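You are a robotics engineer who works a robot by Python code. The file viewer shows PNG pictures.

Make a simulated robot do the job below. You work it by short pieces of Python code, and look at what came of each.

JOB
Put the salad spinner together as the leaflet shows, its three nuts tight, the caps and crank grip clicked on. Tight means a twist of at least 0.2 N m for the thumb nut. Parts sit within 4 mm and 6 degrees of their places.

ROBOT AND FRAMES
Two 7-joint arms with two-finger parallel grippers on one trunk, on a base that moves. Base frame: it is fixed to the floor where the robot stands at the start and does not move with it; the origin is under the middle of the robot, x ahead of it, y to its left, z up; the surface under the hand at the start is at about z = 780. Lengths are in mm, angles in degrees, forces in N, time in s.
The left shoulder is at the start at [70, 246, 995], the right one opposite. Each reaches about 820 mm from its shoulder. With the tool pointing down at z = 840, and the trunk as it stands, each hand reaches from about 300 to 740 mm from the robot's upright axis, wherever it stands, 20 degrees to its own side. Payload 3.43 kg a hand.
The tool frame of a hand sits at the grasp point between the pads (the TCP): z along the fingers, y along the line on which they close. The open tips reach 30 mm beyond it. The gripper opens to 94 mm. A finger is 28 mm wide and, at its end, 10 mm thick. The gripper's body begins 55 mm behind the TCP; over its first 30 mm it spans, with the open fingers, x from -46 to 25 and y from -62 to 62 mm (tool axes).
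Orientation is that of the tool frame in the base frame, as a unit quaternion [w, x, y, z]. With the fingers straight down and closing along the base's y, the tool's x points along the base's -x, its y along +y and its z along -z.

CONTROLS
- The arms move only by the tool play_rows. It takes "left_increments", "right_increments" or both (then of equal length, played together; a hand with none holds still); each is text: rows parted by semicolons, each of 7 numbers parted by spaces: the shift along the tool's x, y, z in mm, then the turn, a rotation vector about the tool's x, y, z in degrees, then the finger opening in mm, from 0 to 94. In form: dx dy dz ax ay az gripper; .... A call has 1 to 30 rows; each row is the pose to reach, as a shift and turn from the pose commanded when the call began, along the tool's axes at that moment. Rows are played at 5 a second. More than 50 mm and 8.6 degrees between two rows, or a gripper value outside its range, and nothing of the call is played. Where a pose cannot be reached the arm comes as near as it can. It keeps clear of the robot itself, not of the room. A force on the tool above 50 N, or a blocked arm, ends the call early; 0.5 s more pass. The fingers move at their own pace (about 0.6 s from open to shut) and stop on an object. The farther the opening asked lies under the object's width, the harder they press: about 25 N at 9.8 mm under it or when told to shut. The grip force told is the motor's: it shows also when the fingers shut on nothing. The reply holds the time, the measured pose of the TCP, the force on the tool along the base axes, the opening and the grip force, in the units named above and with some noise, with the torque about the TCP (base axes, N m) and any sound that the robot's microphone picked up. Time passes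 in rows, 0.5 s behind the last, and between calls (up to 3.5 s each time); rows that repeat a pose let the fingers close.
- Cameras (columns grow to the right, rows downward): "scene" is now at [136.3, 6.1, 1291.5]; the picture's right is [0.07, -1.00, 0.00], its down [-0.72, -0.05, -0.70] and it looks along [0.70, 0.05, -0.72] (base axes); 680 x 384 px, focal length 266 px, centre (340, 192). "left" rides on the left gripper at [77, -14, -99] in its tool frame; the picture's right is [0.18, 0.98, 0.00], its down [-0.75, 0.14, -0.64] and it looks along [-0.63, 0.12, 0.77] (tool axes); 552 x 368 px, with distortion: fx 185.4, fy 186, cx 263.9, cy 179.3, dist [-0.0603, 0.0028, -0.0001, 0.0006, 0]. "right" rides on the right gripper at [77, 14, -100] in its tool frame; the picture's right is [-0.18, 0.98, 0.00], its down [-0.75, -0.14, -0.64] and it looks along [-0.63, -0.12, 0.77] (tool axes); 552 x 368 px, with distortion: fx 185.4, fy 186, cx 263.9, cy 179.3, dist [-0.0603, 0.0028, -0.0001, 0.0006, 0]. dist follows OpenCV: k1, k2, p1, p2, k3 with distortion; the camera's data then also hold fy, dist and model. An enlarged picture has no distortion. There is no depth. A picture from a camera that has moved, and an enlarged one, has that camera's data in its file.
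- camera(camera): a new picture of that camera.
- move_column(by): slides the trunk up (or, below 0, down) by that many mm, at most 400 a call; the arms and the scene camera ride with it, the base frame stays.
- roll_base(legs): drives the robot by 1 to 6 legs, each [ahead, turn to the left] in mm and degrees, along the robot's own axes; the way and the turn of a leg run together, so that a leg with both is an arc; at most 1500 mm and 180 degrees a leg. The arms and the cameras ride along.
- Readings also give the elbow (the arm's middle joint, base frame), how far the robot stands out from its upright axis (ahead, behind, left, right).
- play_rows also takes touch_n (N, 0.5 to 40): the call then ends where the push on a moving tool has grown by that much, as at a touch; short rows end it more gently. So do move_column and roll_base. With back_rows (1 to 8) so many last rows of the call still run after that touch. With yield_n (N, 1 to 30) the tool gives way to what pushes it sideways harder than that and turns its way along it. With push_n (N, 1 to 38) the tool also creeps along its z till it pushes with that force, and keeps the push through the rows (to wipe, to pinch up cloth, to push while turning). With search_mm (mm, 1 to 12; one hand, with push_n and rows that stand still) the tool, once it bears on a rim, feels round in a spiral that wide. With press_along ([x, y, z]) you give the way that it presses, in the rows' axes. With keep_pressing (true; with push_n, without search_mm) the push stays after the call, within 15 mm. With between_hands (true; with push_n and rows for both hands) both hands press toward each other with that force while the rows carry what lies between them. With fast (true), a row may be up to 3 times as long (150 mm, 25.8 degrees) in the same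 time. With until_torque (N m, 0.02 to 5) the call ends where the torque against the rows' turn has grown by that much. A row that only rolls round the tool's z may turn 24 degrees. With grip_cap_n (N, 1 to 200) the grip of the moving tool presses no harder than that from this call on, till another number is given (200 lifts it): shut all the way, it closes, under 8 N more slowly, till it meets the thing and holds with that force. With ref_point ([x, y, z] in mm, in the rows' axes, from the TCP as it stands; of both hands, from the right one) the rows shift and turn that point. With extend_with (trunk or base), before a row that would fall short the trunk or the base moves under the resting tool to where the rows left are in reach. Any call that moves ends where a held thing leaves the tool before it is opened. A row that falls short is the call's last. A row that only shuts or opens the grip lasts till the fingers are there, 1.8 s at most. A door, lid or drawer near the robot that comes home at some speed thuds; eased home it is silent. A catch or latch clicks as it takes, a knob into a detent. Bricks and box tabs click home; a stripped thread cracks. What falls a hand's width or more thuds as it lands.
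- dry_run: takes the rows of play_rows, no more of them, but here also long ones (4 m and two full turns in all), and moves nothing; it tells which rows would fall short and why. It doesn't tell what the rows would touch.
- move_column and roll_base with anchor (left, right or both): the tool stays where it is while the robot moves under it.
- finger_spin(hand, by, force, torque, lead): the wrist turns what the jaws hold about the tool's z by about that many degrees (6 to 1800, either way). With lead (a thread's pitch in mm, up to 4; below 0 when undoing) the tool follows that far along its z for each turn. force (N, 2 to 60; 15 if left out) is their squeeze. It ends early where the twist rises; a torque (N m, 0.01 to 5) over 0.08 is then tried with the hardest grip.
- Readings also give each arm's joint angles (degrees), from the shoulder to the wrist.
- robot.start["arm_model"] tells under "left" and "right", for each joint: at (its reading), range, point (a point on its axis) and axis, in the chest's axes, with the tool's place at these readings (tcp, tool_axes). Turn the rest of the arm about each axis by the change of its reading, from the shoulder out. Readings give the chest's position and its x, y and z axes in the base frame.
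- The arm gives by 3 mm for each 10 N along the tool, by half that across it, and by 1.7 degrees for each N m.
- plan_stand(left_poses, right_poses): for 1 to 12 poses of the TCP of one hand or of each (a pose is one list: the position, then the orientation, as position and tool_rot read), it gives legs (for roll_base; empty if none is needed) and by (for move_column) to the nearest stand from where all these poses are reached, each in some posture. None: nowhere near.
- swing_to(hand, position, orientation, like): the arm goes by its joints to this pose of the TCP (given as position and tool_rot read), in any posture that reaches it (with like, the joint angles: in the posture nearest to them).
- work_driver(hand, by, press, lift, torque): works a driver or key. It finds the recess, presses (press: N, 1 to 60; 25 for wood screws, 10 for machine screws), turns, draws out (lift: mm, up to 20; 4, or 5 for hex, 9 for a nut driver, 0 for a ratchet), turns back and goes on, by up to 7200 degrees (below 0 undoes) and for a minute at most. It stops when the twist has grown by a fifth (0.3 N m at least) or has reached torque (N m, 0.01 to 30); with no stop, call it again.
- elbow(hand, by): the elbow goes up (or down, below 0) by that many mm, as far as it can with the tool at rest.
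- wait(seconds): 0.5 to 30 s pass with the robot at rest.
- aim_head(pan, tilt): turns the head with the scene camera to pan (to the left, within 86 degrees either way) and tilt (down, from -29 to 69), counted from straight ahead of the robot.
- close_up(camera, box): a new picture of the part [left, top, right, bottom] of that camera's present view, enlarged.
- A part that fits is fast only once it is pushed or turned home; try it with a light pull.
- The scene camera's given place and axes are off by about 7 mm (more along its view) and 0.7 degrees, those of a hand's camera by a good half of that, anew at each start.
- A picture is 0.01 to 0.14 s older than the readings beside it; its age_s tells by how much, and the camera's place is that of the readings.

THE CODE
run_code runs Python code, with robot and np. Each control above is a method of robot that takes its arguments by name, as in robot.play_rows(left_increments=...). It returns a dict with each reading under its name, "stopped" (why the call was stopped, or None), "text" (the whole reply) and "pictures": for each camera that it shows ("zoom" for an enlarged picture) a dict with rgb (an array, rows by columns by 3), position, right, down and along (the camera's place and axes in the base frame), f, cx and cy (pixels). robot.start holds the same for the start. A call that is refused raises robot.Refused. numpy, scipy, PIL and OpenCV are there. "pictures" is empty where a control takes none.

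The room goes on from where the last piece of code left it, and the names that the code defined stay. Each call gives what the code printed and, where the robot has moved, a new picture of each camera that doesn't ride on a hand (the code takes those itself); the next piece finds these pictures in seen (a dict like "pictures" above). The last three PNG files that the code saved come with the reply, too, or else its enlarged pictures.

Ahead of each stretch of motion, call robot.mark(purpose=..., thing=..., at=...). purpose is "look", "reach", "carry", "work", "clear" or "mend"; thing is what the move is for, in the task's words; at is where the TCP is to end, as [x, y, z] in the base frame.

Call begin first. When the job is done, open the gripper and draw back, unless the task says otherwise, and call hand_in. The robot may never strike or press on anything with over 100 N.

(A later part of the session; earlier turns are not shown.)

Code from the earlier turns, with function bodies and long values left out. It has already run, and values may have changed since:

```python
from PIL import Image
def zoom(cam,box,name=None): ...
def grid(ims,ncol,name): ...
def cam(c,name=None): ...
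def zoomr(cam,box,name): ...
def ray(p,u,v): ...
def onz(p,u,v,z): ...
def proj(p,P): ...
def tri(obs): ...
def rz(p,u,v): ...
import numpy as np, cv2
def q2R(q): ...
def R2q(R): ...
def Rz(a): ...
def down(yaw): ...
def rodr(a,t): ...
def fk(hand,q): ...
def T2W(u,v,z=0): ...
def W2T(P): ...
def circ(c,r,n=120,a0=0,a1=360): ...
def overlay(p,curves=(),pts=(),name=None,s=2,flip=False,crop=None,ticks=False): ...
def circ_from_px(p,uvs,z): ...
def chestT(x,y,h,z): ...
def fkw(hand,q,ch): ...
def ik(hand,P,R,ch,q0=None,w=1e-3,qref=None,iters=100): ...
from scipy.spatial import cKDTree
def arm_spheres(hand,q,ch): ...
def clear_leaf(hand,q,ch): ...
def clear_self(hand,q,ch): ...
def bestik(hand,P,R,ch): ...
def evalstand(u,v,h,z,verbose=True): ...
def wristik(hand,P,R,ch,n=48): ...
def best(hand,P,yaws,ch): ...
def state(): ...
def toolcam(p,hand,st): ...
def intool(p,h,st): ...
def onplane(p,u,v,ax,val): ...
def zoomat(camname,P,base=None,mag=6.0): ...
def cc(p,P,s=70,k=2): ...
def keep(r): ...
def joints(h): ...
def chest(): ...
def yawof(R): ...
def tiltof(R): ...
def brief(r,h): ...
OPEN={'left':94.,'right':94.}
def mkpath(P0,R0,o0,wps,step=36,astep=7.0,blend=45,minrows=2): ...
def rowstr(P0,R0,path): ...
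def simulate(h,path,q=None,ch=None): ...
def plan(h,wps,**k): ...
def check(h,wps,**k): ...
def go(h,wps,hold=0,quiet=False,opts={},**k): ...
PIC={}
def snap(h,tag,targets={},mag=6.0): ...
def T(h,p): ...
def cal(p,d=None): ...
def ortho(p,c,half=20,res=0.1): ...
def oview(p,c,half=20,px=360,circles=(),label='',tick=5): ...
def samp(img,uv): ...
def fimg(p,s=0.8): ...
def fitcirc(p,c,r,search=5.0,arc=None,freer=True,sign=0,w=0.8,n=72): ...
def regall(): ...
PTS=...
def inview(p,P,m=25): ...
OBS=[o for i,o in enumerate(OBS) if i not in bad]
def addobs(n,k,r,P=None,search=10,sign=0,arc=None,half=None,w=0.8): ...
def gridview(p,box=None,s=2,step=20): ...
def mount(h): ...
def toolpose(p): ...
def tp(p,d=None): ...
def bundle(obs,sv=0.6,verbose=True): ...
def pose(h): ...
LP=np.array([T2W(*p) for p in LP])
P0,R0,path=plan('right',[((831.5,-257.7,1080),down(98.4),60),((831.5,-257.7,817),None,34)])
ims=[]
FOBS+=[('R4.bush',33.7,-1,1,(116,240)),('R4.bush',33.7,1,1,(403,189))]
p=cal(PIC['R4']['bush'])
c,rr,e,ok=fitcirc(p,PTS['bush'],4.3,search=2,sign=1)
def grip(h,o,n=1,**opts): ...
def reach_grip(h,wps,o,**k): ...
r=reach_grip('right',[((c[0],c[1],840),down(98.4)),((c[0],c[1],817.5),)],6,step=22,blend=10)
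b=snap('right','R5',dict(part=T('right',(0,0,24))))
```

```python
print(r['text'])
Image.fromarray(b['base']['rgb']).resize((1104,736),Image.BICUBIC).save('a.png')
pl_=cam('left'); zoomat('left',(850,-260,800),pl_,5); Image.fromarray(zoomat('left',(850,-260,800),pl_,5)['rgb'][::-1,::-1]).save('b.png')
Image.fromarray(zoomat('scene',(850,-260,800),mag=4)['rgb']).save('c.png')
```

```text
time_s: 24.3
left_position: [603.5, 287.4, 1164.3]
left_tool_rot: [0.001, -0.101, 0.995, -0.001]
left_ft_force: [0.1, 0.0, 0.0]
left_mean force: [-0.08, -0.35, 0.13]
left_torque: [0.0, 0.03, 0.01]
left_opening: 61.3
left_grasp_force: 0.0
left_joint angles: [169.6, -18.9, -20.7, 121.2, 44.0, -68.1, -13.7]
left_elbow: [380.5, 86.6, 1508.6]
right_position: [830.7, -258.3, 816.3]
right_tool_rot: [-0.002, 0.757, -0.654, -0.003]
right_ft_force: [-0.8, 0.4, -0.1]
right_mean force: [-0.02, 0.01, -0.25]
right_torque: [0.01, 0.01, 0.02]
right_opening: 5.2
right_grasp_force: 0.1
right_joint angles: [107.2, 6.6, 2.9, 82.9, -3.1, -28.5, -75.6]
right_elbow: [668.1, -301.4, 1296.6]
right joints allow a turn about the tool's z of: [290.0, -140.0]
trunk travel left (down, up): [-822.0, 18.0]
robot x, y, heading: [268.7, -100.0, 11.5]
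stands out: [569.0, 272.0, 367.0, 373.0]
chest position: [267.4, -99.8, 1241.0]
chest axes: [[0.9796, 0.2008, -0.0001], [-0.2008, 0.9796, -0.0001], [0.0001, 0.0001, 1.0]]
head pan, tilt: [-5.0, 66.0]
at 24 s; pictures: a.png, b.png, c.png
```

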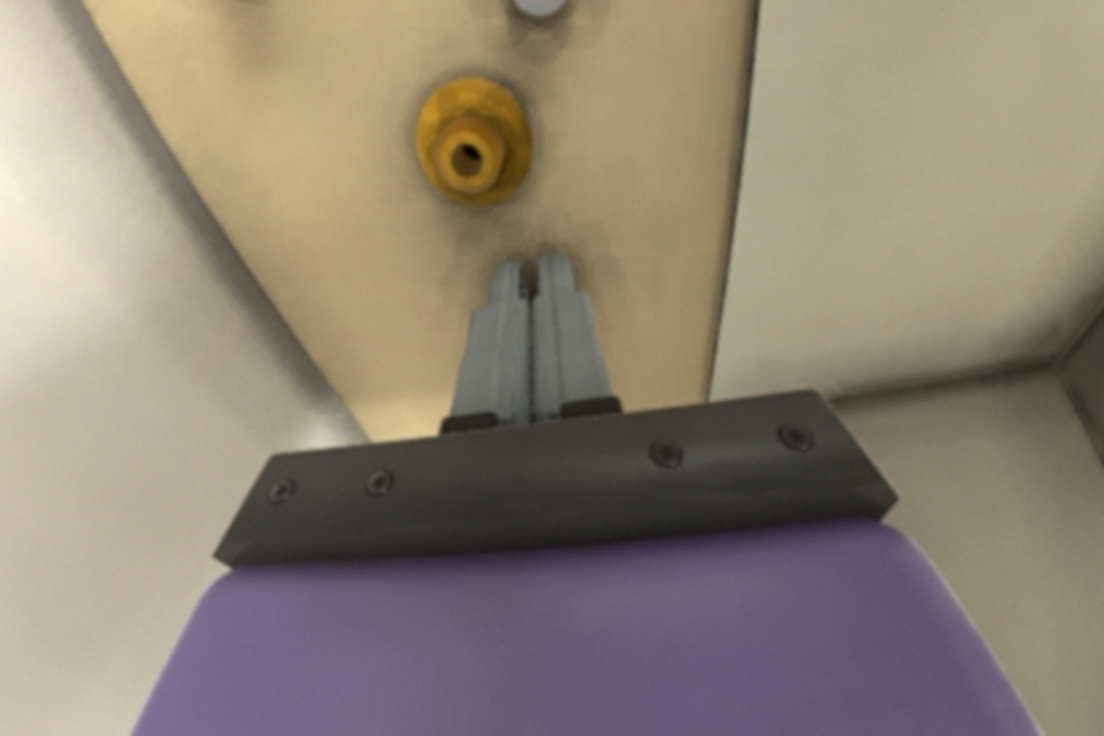

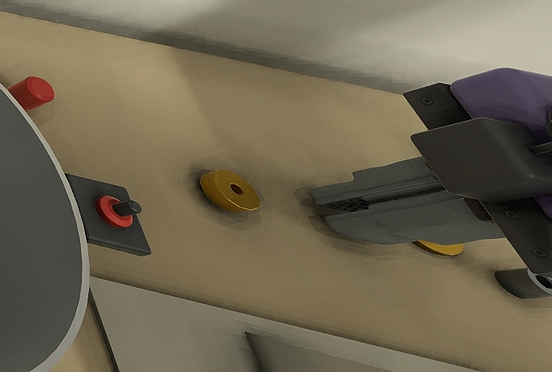

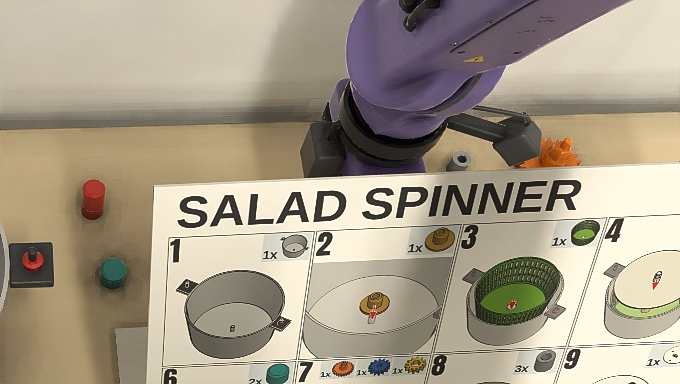

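```python
c0=onz(cal(b['base']),233.5,78.5,802); print(c0)
b=snap('right','R5',dict(part=T('right',(0,0,24)),bush=(c0[0],c0[1],792)))
a=snap('left','L4',dict(tips=(830,-250,800)))
p=cal(b['bush']); 
c,rr,e,ok=fitcirc(p,c0,4.38,search=3,sign=1); print('hole',c,rr)
c2,rr2,e,ok=fitcirc(p,(c[0],c[1],783),18,search=3); print('flange',c2,rr2,e)
overlay(p,[circ((c[0],c[1],780),18),circ((c[0],c[1],784),18),circ((c[0],c[1],784),9),circ((c[0],c[1],799),9),circ((c[0],c[1],802),7)],name='a.png')
def fingerlines(h,o):
    P,R=pose(h); out=[]
    for s in (-1,1):
        y=s*(o/2+0.85); L=[(13.5,y,z) for z in np.linspace(0,30,30)]+[(x,y,30) for x in np.linspace(-13.5,13.5,27)]+[(-13.5,y,z) for z in np.linspace(0,30,30)]
        out.append(P+np.array(L)@R.T)
    return out
im=overlay(cal(a['tips']),fingerlines('right',5.2)+[circ((832.6,-258.4,784),18),circ((832.6,-258.4,802),7),circ(PTS['nutB'],12.3),circ((c[0],c[1],784),18)],name='b.png',flip=True,s=3)
overlay(cal(b['part']),fingerlines('right',5.2),name='c.png')
```

```text
[ 849.1 -309.7  802. ]
hole [ 849.4 -308.7  802. ] 4.352061186998541
flange [ 849.4 -308.7  783. ] 18.00676368033111 0.06233551207436849
at 24 s; pictures: a.png, b.png, c.png
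```

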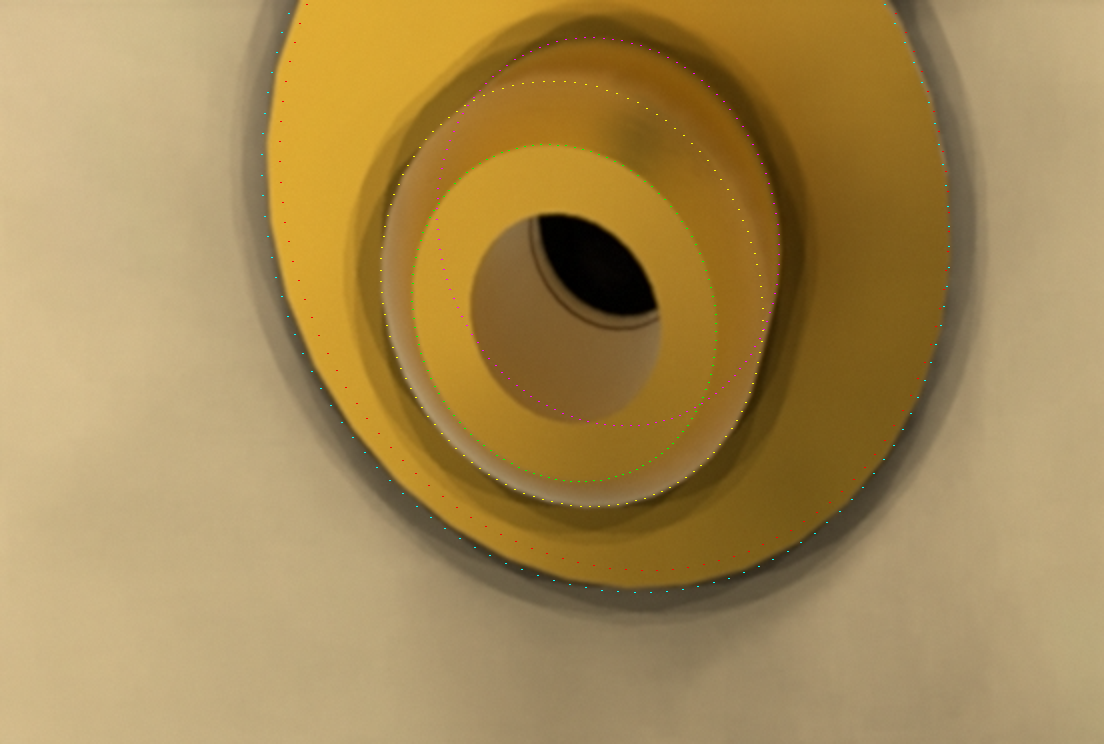

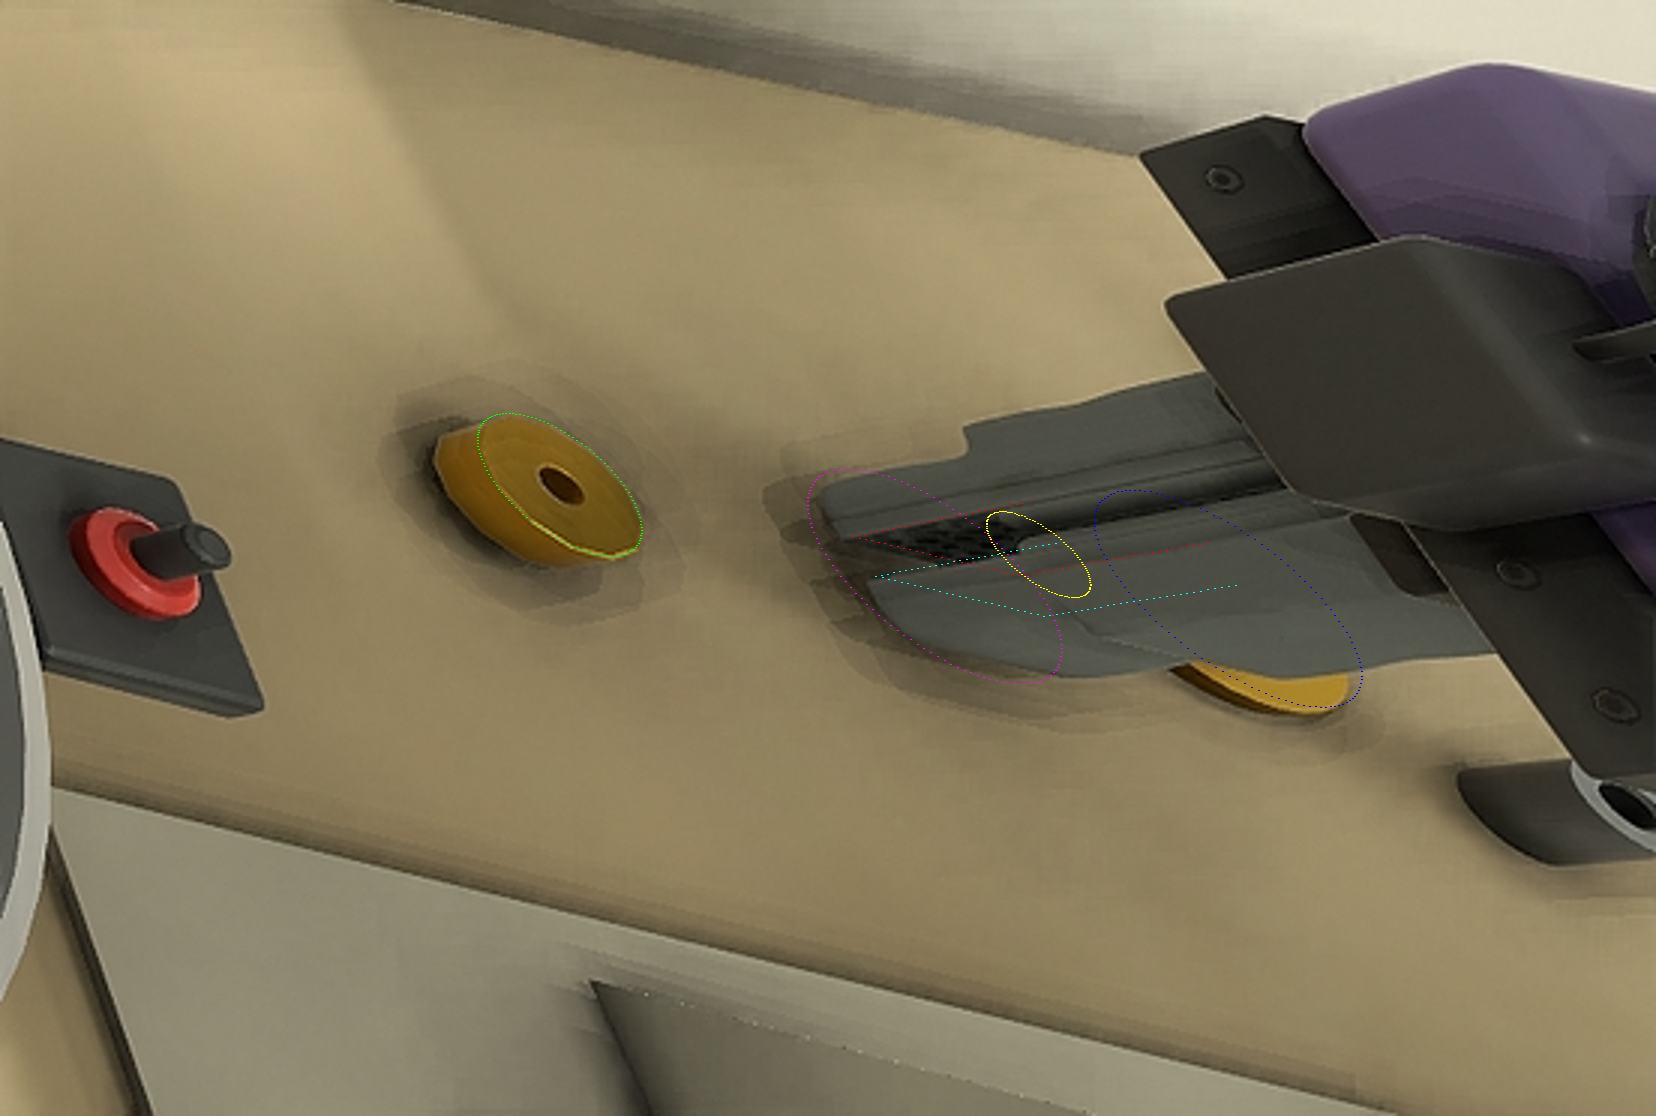

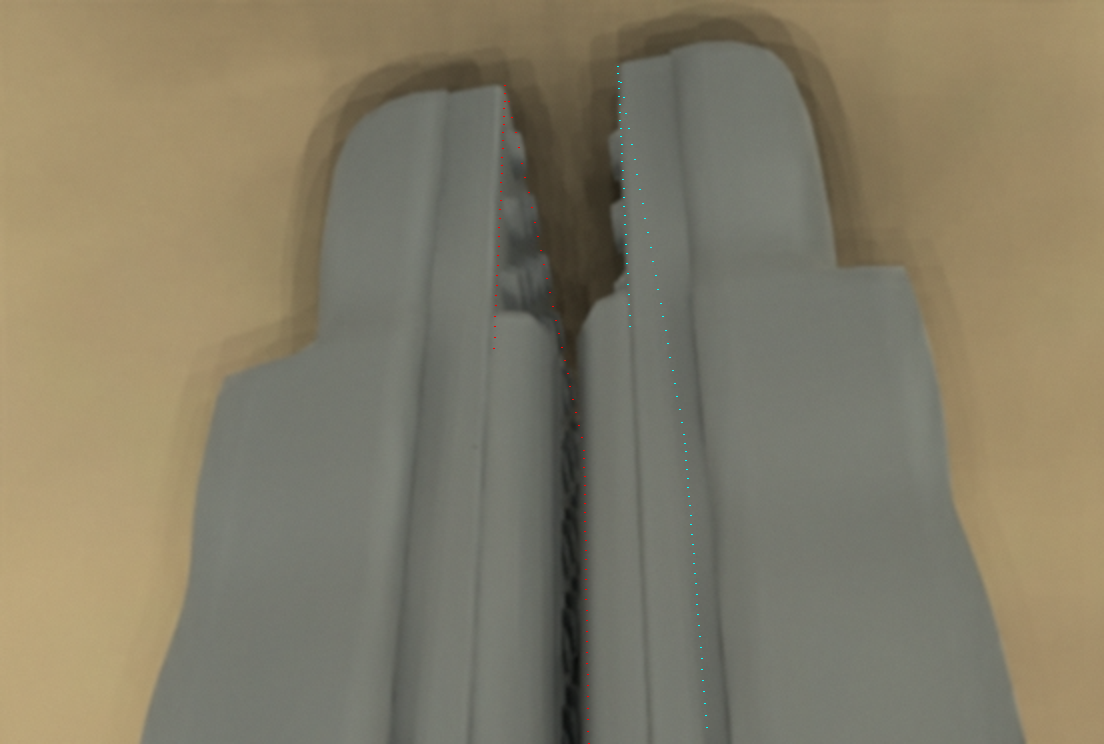

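```python
BUSH=c.copy()
robot.mark(purpose='mend',thing='bushing',at=[832,-259,809])
rows='; '.join(f'0 0 {z} 0 0 0 6' for z in (1,2,3,4,5,6,7,8,9,10))
r=keep(robot.play_rows(right_increments=rows,touch_n=2)); brief(r,'right'); print(pose('right')[0])
b=snap('right','R6',dict(part=T('right',(0,0,24)),bush=(BUSH[0],BUSH[1],792)))
p=cal(b['bush']); print(fitcirc(p,BUSH,4.38,search=3,sign=1), fitcirc(p,(BUSH[0],BUSH[1],783),18,search=3))
```

```text
t=26.5 right P=[ 831.1 -259.4  810.3] yaw=98.3 tilt=[-0.1  0.4] open=5.2 grip=0.2 F=[0.5, -0.7, 0.9] T=[-0.02, 0.01, 0.02] q=[106.1, 6.7, 2.9, 82.1, -3.3, -28.3, -75.7] chestz=1241.0 stopped=stopped in row 8 (right hand): the force on the tool changed by as much as was asked; the commanded pose now lies on the row's line, as far along as the tool got
   >> right joints allow a turn about the tool's z of: [290.0, -140.0]
   >> stopped in row 8 (right hand): the force on the tool changed by as much as was asked; the commanded pose now lies on the row's line, as far along as the tool got
[ 831.4 -259.7  810.1]
(array([ 848.8, -308.4,  802. ]), np.float64(4.359732508927399), 0.03707875378389089, 1.0) (array([ 848.7, -308.4,  783. ]), np.float64(18.010388115462742), 0.04535239061116062, 0.8611111111111112)
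at 26 s; pictures: scene, 197_zoom.png, 198_zoom.png
```

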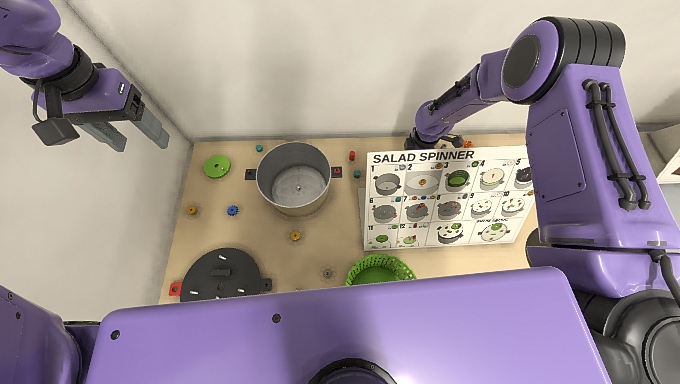

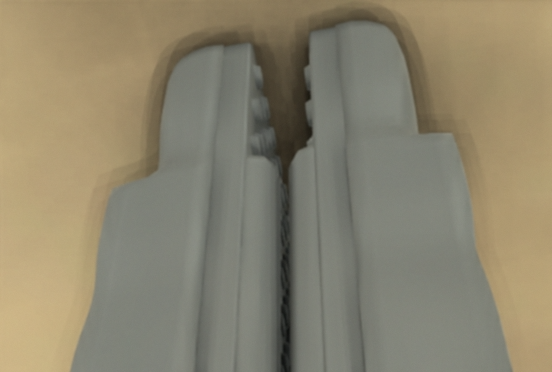

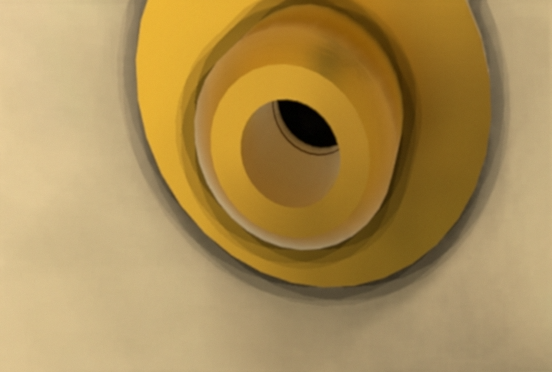

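```python
BUSH=np.array([848.7,-308.4,802])
P,R=pose('right')
robot.mark(purpose='mend',thing='bushing',at=[848.7,-308.4,818])
OPEN['right']=6
r=go('right',[((P[0],P[1],842),None,20),((BUSH[0],BUSH[1],844),down(98.4),30),((BUSH[0],BUSH[1],818),None,30)],step=18,blend=12,hold=1)
b=snap('right','R7',dict(part=T('right',(0,0,20))))
p=tp(b['part']); P,R=pose('right'); print(P)
print(fitcirc(cal(b['part']),BUSH,4.38,search=3,sign=1))
Image.fromarray(b['part']['rgb']).save('a.png')
```

```text
t=28.6 right P=[ 850.6 -307.   820. ] yaw=98.4 tilt=[-0.1 -0.1] open=30.5 grip=0.0 F=[-0.2, 0.8, -0.5] T=[0.03, -0.03, 0.04] q=[106.5, 13.3, 2.2, 79.4, -4.7, -31.7, -79.4] chestz=1241.0 stopped=None
   >> right joints allow a turn about the tool's z of: [290.0, -130.0]
   leaflet clearance (35, 'body')
[ 849.1 -307.5  818.6]
(array([ 848. , -308.3,  802. ]), np.float64(4.352738945474336), 0.0101184125963043, 1.0)
at 29 s; pictures: scene, a.png
```

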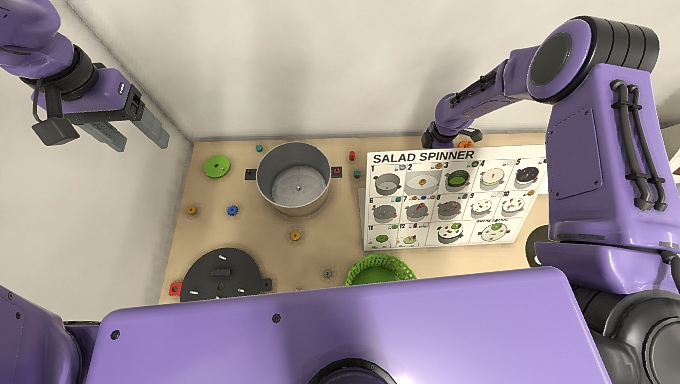

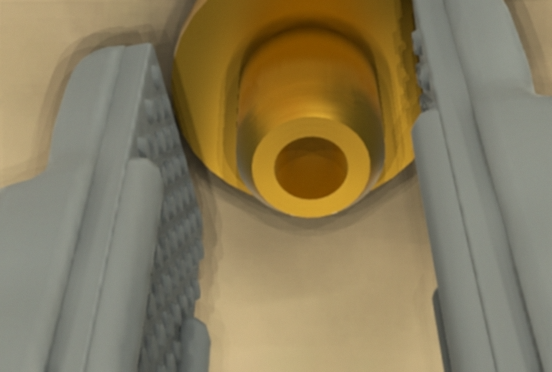

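```python
r=grip('right',0,n=2,grip_cap_n=6)
b=snap('right','R8',dict(part=T('right',(0,0,24))))
P,R=pose('right'); print(P)
Image.fromarray(b['part']['rgb']).save('a.png');Image.fromarray(b['base']['rgb']).save('b.png')
```

```text
t=30.2 right P=[ 850.8 -307.   819.9] yaw=98.4 tilt=[-0.1 -0.1] open=17.0 grip=4.7 F=[-0.5, 0.3, 0.2] T=[0.0, 0.0, 0.03] q=[106.5, 13.3, 2.2, 79.4, -4.7, -31.8, -79.4] chestz=1241.0 stopped=None
   >> left_mean force: [-0.21, -0.04, 0.02]
   >> right_mean force: [-0.02, -0.08, -0.15]
   >> right joints allow a turn about the tool's z of: [290.0, -130.0]
[ 849.3 -307.3  818.5]
at 30 s; pictures: scene, a.png, b.png
```

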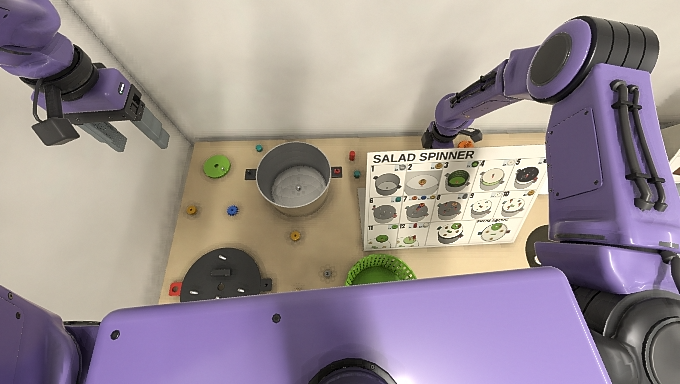

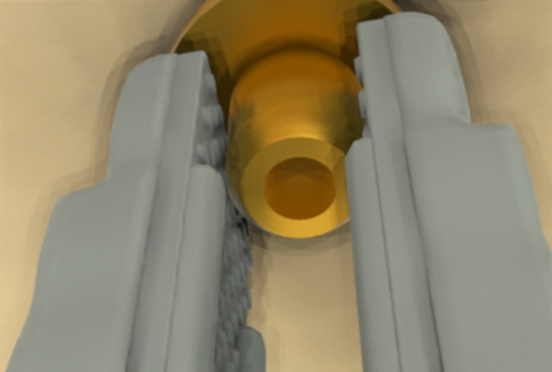

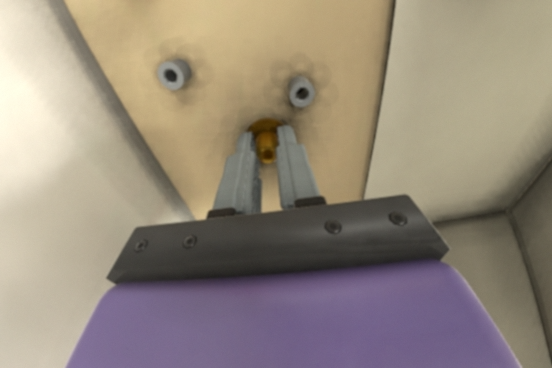

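```python
def zoomtool(h,pt,mag=6.0):
    b=cam(h); b['cam']=h; u,v=proj(tp(b),pt)[0]; hh,w=b['rgb'].shape[:2]; bw,bh=w/mag/2,hh/mag/2
    u=min(max(u,bw),w-bw); v=min(max(v,bh),hh-bh); p=zoom(h,[u-bw,v-bh,u+bw,v+bh]); p['cam']=h; return p
def zoomw(h,P,mag=6.0):
    b=cam(h); b['cam']=h; u,v=proj(cal(b),P)[0]; hh,w=b['rgb'].shape[:2]; bw,bh=w/mag/2,hh/mag/2
    u=min(max(u,bw),w-bw); v=min(max(v,bh),hh-bh); p=zoom(h,[u-bw,v-bh,u+bw,v+bh]); p['cam']=h; return p
def bush_inhand(name='a.png'):
    p=tp(zoomtool('right',(6,0,30)))
    with np.printoptions(precision=2):
        c,rr,e,ok=fitcirc(p,(0,0,16.5),4.36,search=3,sign=1); print('hole',c,rr,e)
        c2,rr2,e,ok=fitcirc(p,(c[0],c[1],38.3),18,search=2,arc=(-55,55),freer=False); print('flange',c2,rr2,e)
    overlay(p,[circ(c,rr),circ((c[0],c[1],38.3),18),circ((c[0],c[1],35.3),18),circ((c[0],c[1],35.3),9)],name=name); return c,c2
bush_inhand()
PIN=PTS['pin'].copy(); print(PIN)
check('right',[((849,-307,1120),),((790,-110,1135),down(70)),((PIN[0],PIN[1],1030),down(45)),((PIN[0],PIN[1],900),)],step=42)
check('right',[((849,-307,1120),),((790,-110,1135),down(70)),((PIN[0],PIN[1],1030),down(45)),((PIN[0],PIN[1],820),)],step=42)
```

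```text
hole [ 0.46 -0.14 16.5 ] 4.362900091579382 0.028786423658883276
flange [-0.65 -0.35 38.3 ] 18 0.06581519772547038
[703.6  84.  800.7]
22 rows {'leaf': (38, 'body'), 'own': 163, 'err': np.float64(0.0), 'q': array([110.1, -22.4,  34.7,  71.5, -22.9, -52.9,  41.1])}
dry: every row is in reach
24 rows {'leaf': (38, 'body'), 'own': 163, 'err': np.float64(0.0), 'q': array([ 93.7, -22.5,  33.3,  60.6, -34.6, -52.3,  43.7])}
dry: every row is in reach
at 30 s; pictures: scene, a.png
```

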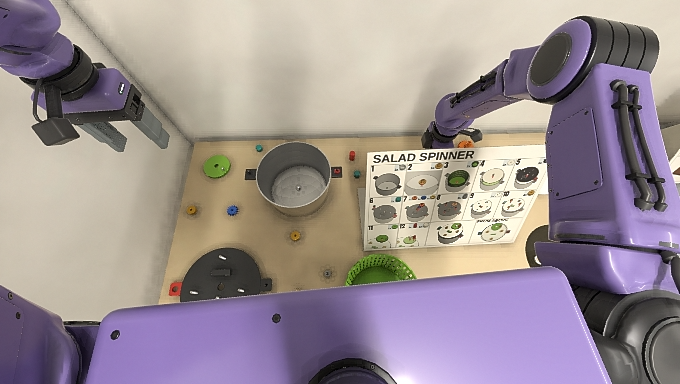

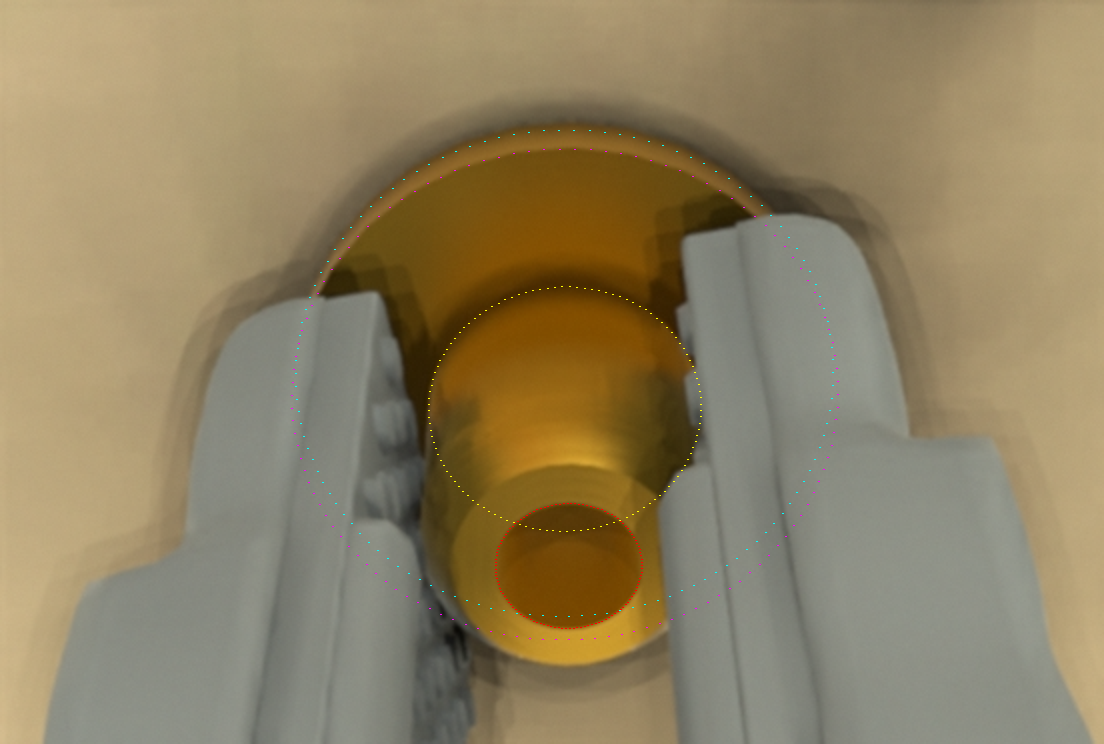

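```python
robot.mark(purpose='carry',thing='bushing',at=[703.6,84,823])
r=go('right',[((849,-307,1120),),((790,-110,1135),down(70)),((PIN[0],PIN[1],1030),down(45)),((PIN[0],PIN[1],892),)],step=40,hold=1)
b=snap('right','R9',dict(pin=PIN))
ch_,cf_=bush_inhand('a.png'); print(pose('right')[0])
Image.fromarray(b['pin']['rgb']).save('b.png');Image.fromarray(b['base']['rgb']).save('c.png')
```

```text
t=35.5 right P=[704.4  86.  889.1] yaw=44.7 tilt=[ 0.1 -0.2] open=17.0 grip=5.0 F=[0.2, -0.3, -0.8] T=[-0.02, -0.03, 0.0] q=[102.5, -16.1, 43.5, 70.4, -38.9, -59.2, 51.1] chestz=1240.8 stopped=None
   >> right joints allow a turn about the tool's z of: [50.0, -240.0]
   leaflet clearance (94, 'fore')
hole [ 0.5  -0.14 16.5 ] 4.362527209393681 0.034163450256265646
flange [ 0.89 -0.02 38.3 ] 18 0.04095708636501522
[703.8  86.5 890.7]
at 35 s; pictures: scene, a.png, b.png, c.png
```

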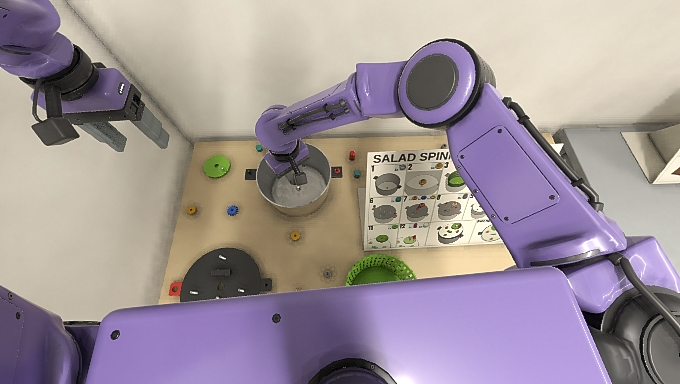

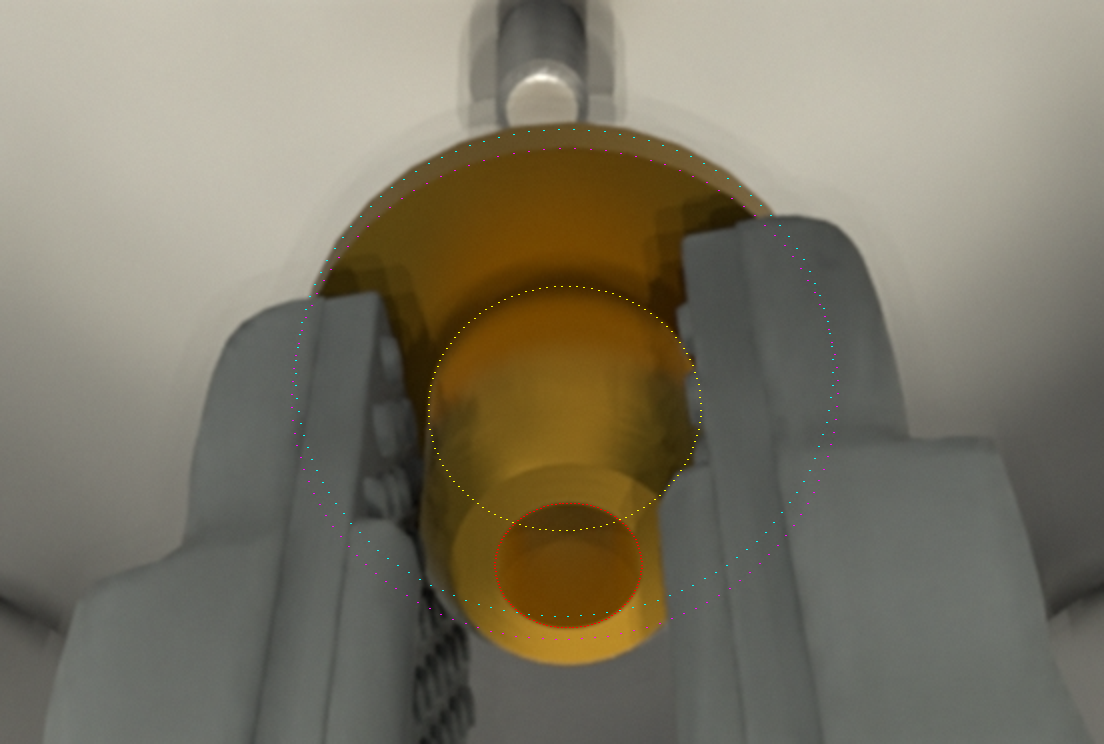

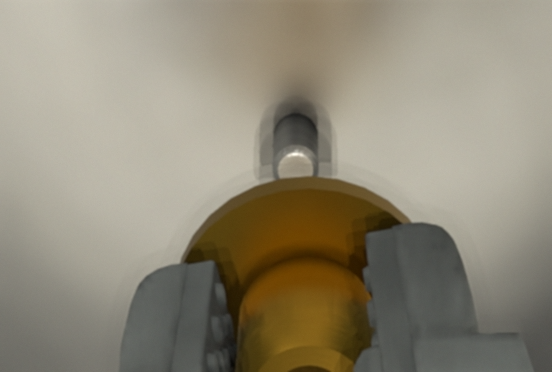

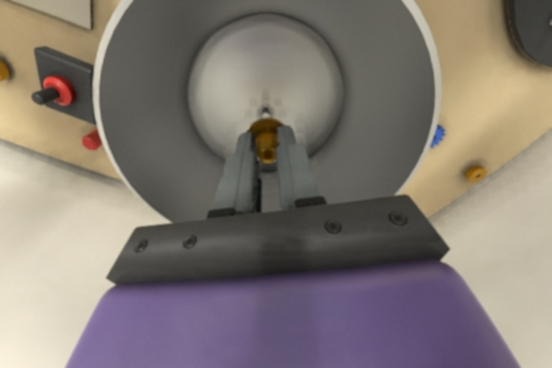

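```python
np.set_printoptions(precision=2)
p=cal(b['pin']); P,R=pose('right')
c,rr,e,ok=fitcirc(p,PIN,3.1,search=3,sign=-1,arc=(45+180-110,45+180+110),w=0.5); print('pin',c,rr,e)
pb=cal(b['base'])
for r0,sg in ((95.7,1),(98.7,0)):
    print('rim',fitcirc(pb,PTS['rim'],r0,search=2.0,sign=sg,arc=(45+180-125,45+180-30),w=0.8),fitcirc(pb,PTS['rim'],r0,search=0,sign=sg,arc=(45+180+30,45+180+125),w=0.8))
overlay(p,[circ(c,rr),circ((c[0],c[1],799.7),4),circ((c[0],c[1],784),4)],name='a.png',s=3)
overlay(pb,[circ((c[0],c[1],889.5),95.7,300),circ((c[0],c[1],889.5),98.7,300),circ((c[0],c[1],784),84,300)],name='b.png',s=3)
print('axis at pin height',P+R@np.array([0.5,-0.1,39]), tiltof(R))
```

```text
pin [704.85  84.96 800.68] 3.0597322413292094 0.034282557469071724
rim (array([704.87,  84.48, 889.48]), np.float64(98.59635128522177), 0.14047755887869776, 0.875) (array([702.76,  84.31, 889.48]), np.float64(95.19711550637344), 0.22239188970652068, 0.3611111111111111)
rim (array([704.86,  84.5 , 889.48]), np.float64(98.57627982418677), 0.13644130275524338, 0.9027777777777778) (array([704.94,  84.47, 889.48]), np.float64(98.29888889033599), 0.09922920991046533, 0.9166666666666666)
axis at pin height [703.6   85.88 851.69] [ 0.08 -0.26]
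at 35 s; pictures: a.png, b.png
```

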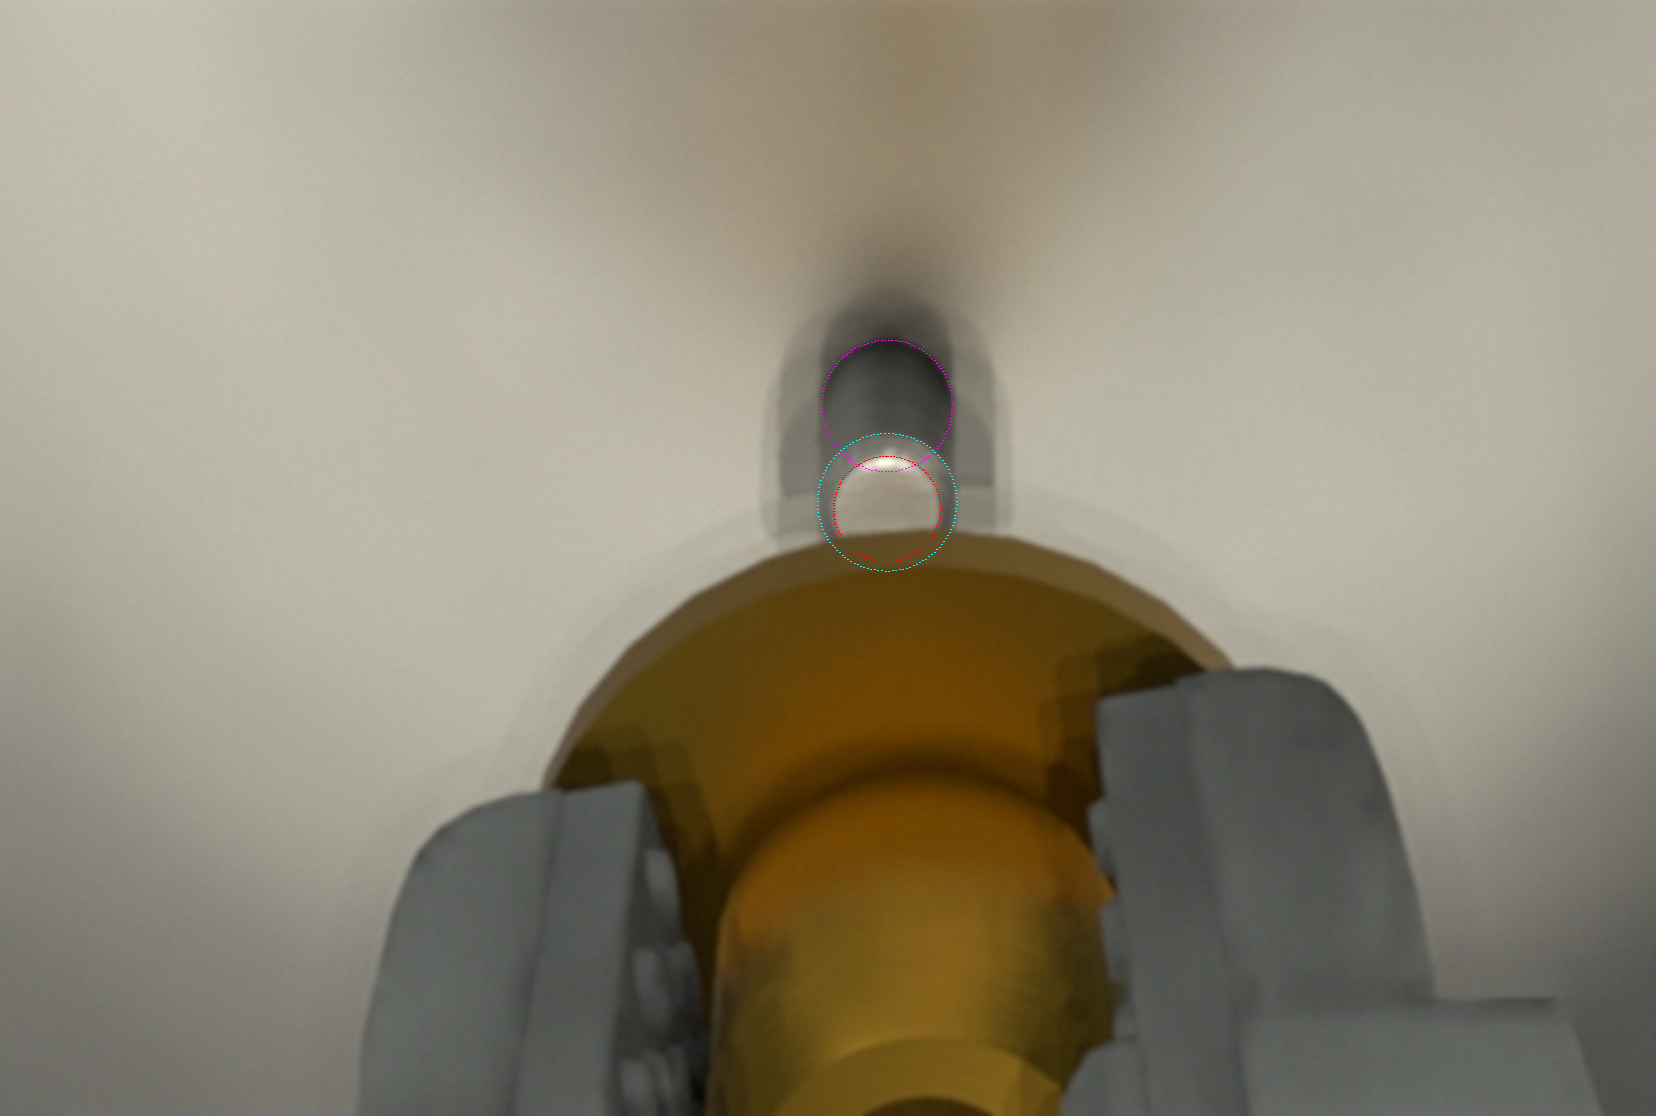

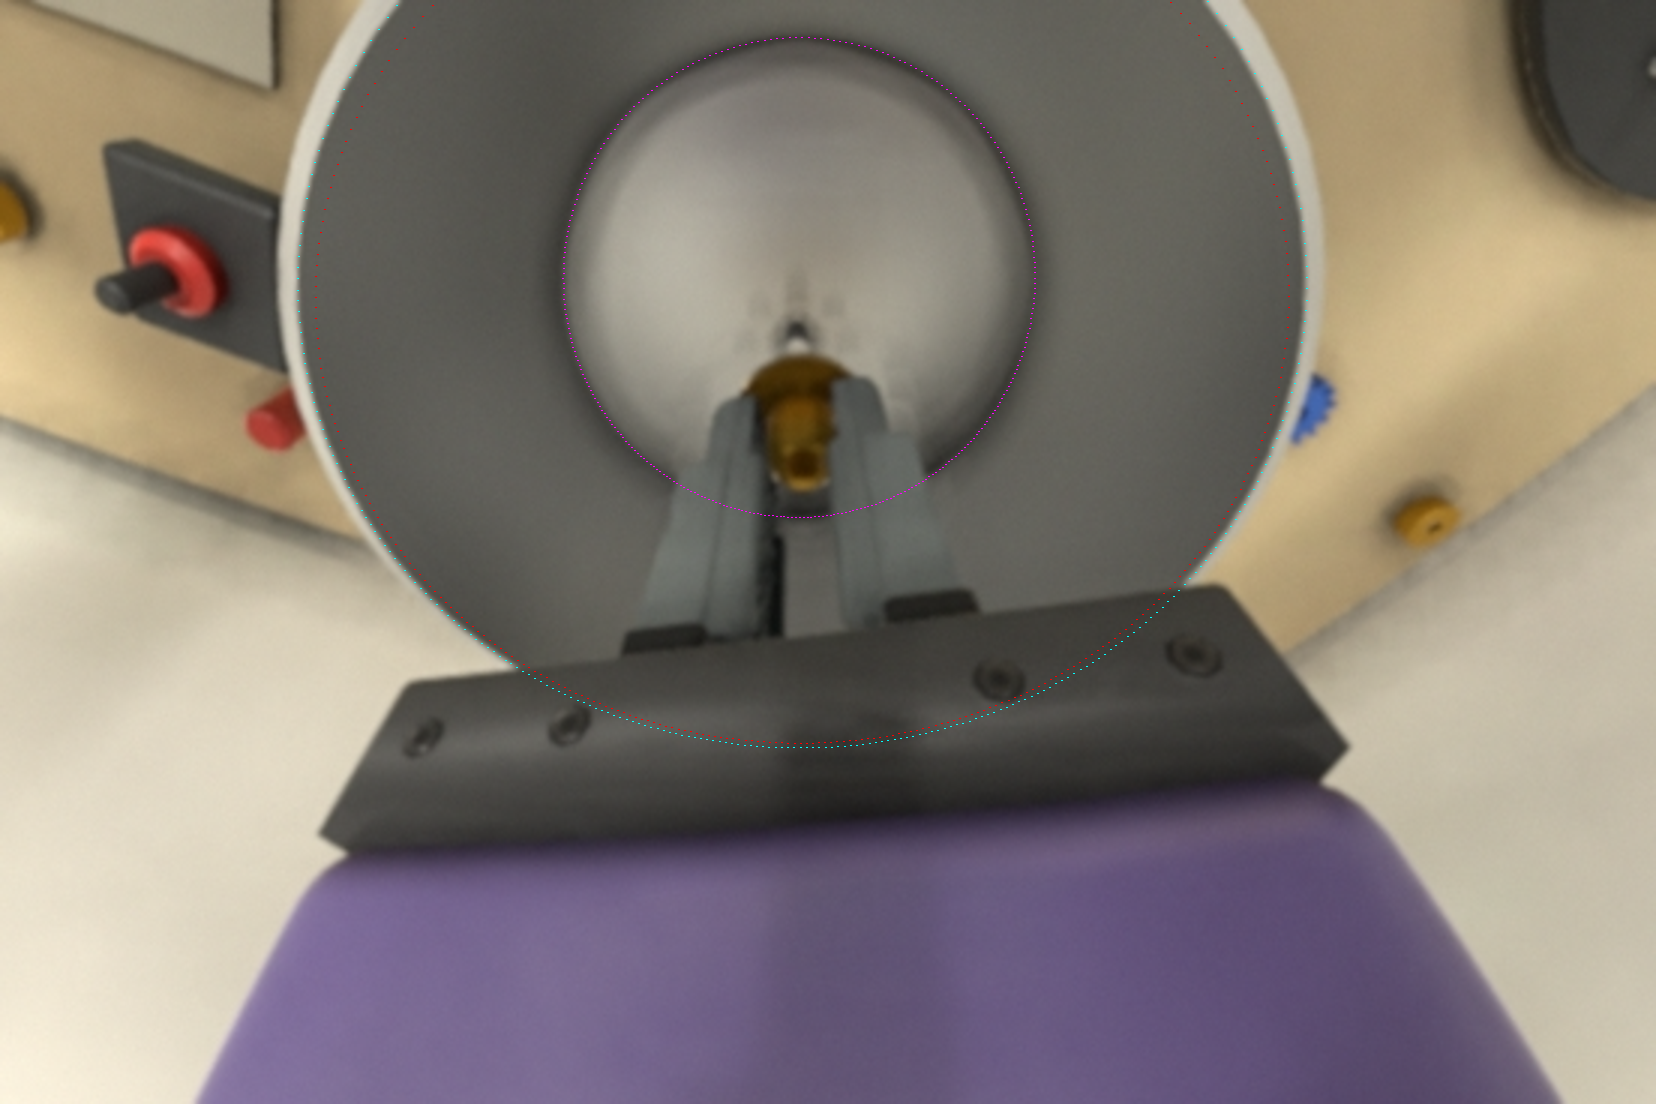

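```python
BC=np.array([704.85,84.75])
def floorfit(pb): return fitcirc(pb,(BC[0],BC[1],784),84,search=2.5,sign=1,arc=(45+180-130,45+180+130),w=1.5)
print(floorfit(pb))
def place_pose(target,off,R): return np.array(target,float)-R@np.array(off,float)
Rb=down(45); off=[0.5,-0.1,39.3]
r=go('right',[(place_pose((BC[0],BC[1],805),off,Rb),Rb)],step=16,hold=1)
b=snap('right','R10',{}); pb=cal(b['base']); P,R=pose('right'); print(P+R@np.array(off),tiltof(R)); print(floorfit(pb))
print('rim',fitcirc(pb,(BC[0],BC[1],889.5),98.5,search=2.0,sign=1,arc=(45-75,45-40),w=0.8,freer=False),fitcirc(pb,(BC[0],BC[1],889.5),98.5,search=2,sign=1,arc=(45+40,45+75),w=0.8,freer=False))
overlay(pb,[circ((BC[0],BC[1],889.5),98.5,300),circ((BC[0],BC[1],784),84,300)],name='b.png',s=2)
```

```text
(array([707.25,  84.25, 784.  ]), np.float64(87.185095981319), 0.8132166642202762, 0.9583333333333334)
t=37.1 right P=[705.2  83.2 843.5] yaw=45.3 tilt=[0.02 0.26] open=17.0 grip=4.2 F=[-0.5, -0.8, -0.4] T=[0.01, 0.02, -0.01] q=[93.6, -16.1, 43.0, 65.0, -45.7, -57.8, 50.6] chestz=1243.2 stopped=None
   >> right joints allow a turn about the tool's z of: [70.0, -230.0]
   leaflet clearance (58, 'fore')
[703.1   83.95 804.62] [0.06 0.19]
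(array([704.43,  84.02, 784.  ]), np.float64(85.50002809612545), 0.5740771336514039, 0.9027777777777778)
rim (array([702.41,  84.46, 889.5 ]), 98.5, 0.16210534501633417, 0.5) (array([702.8 ,  84.39, 889.5 ]), 98.5, 0.20894560877515658, 0.5)
at 37 s; pictures: scene, b.png
```

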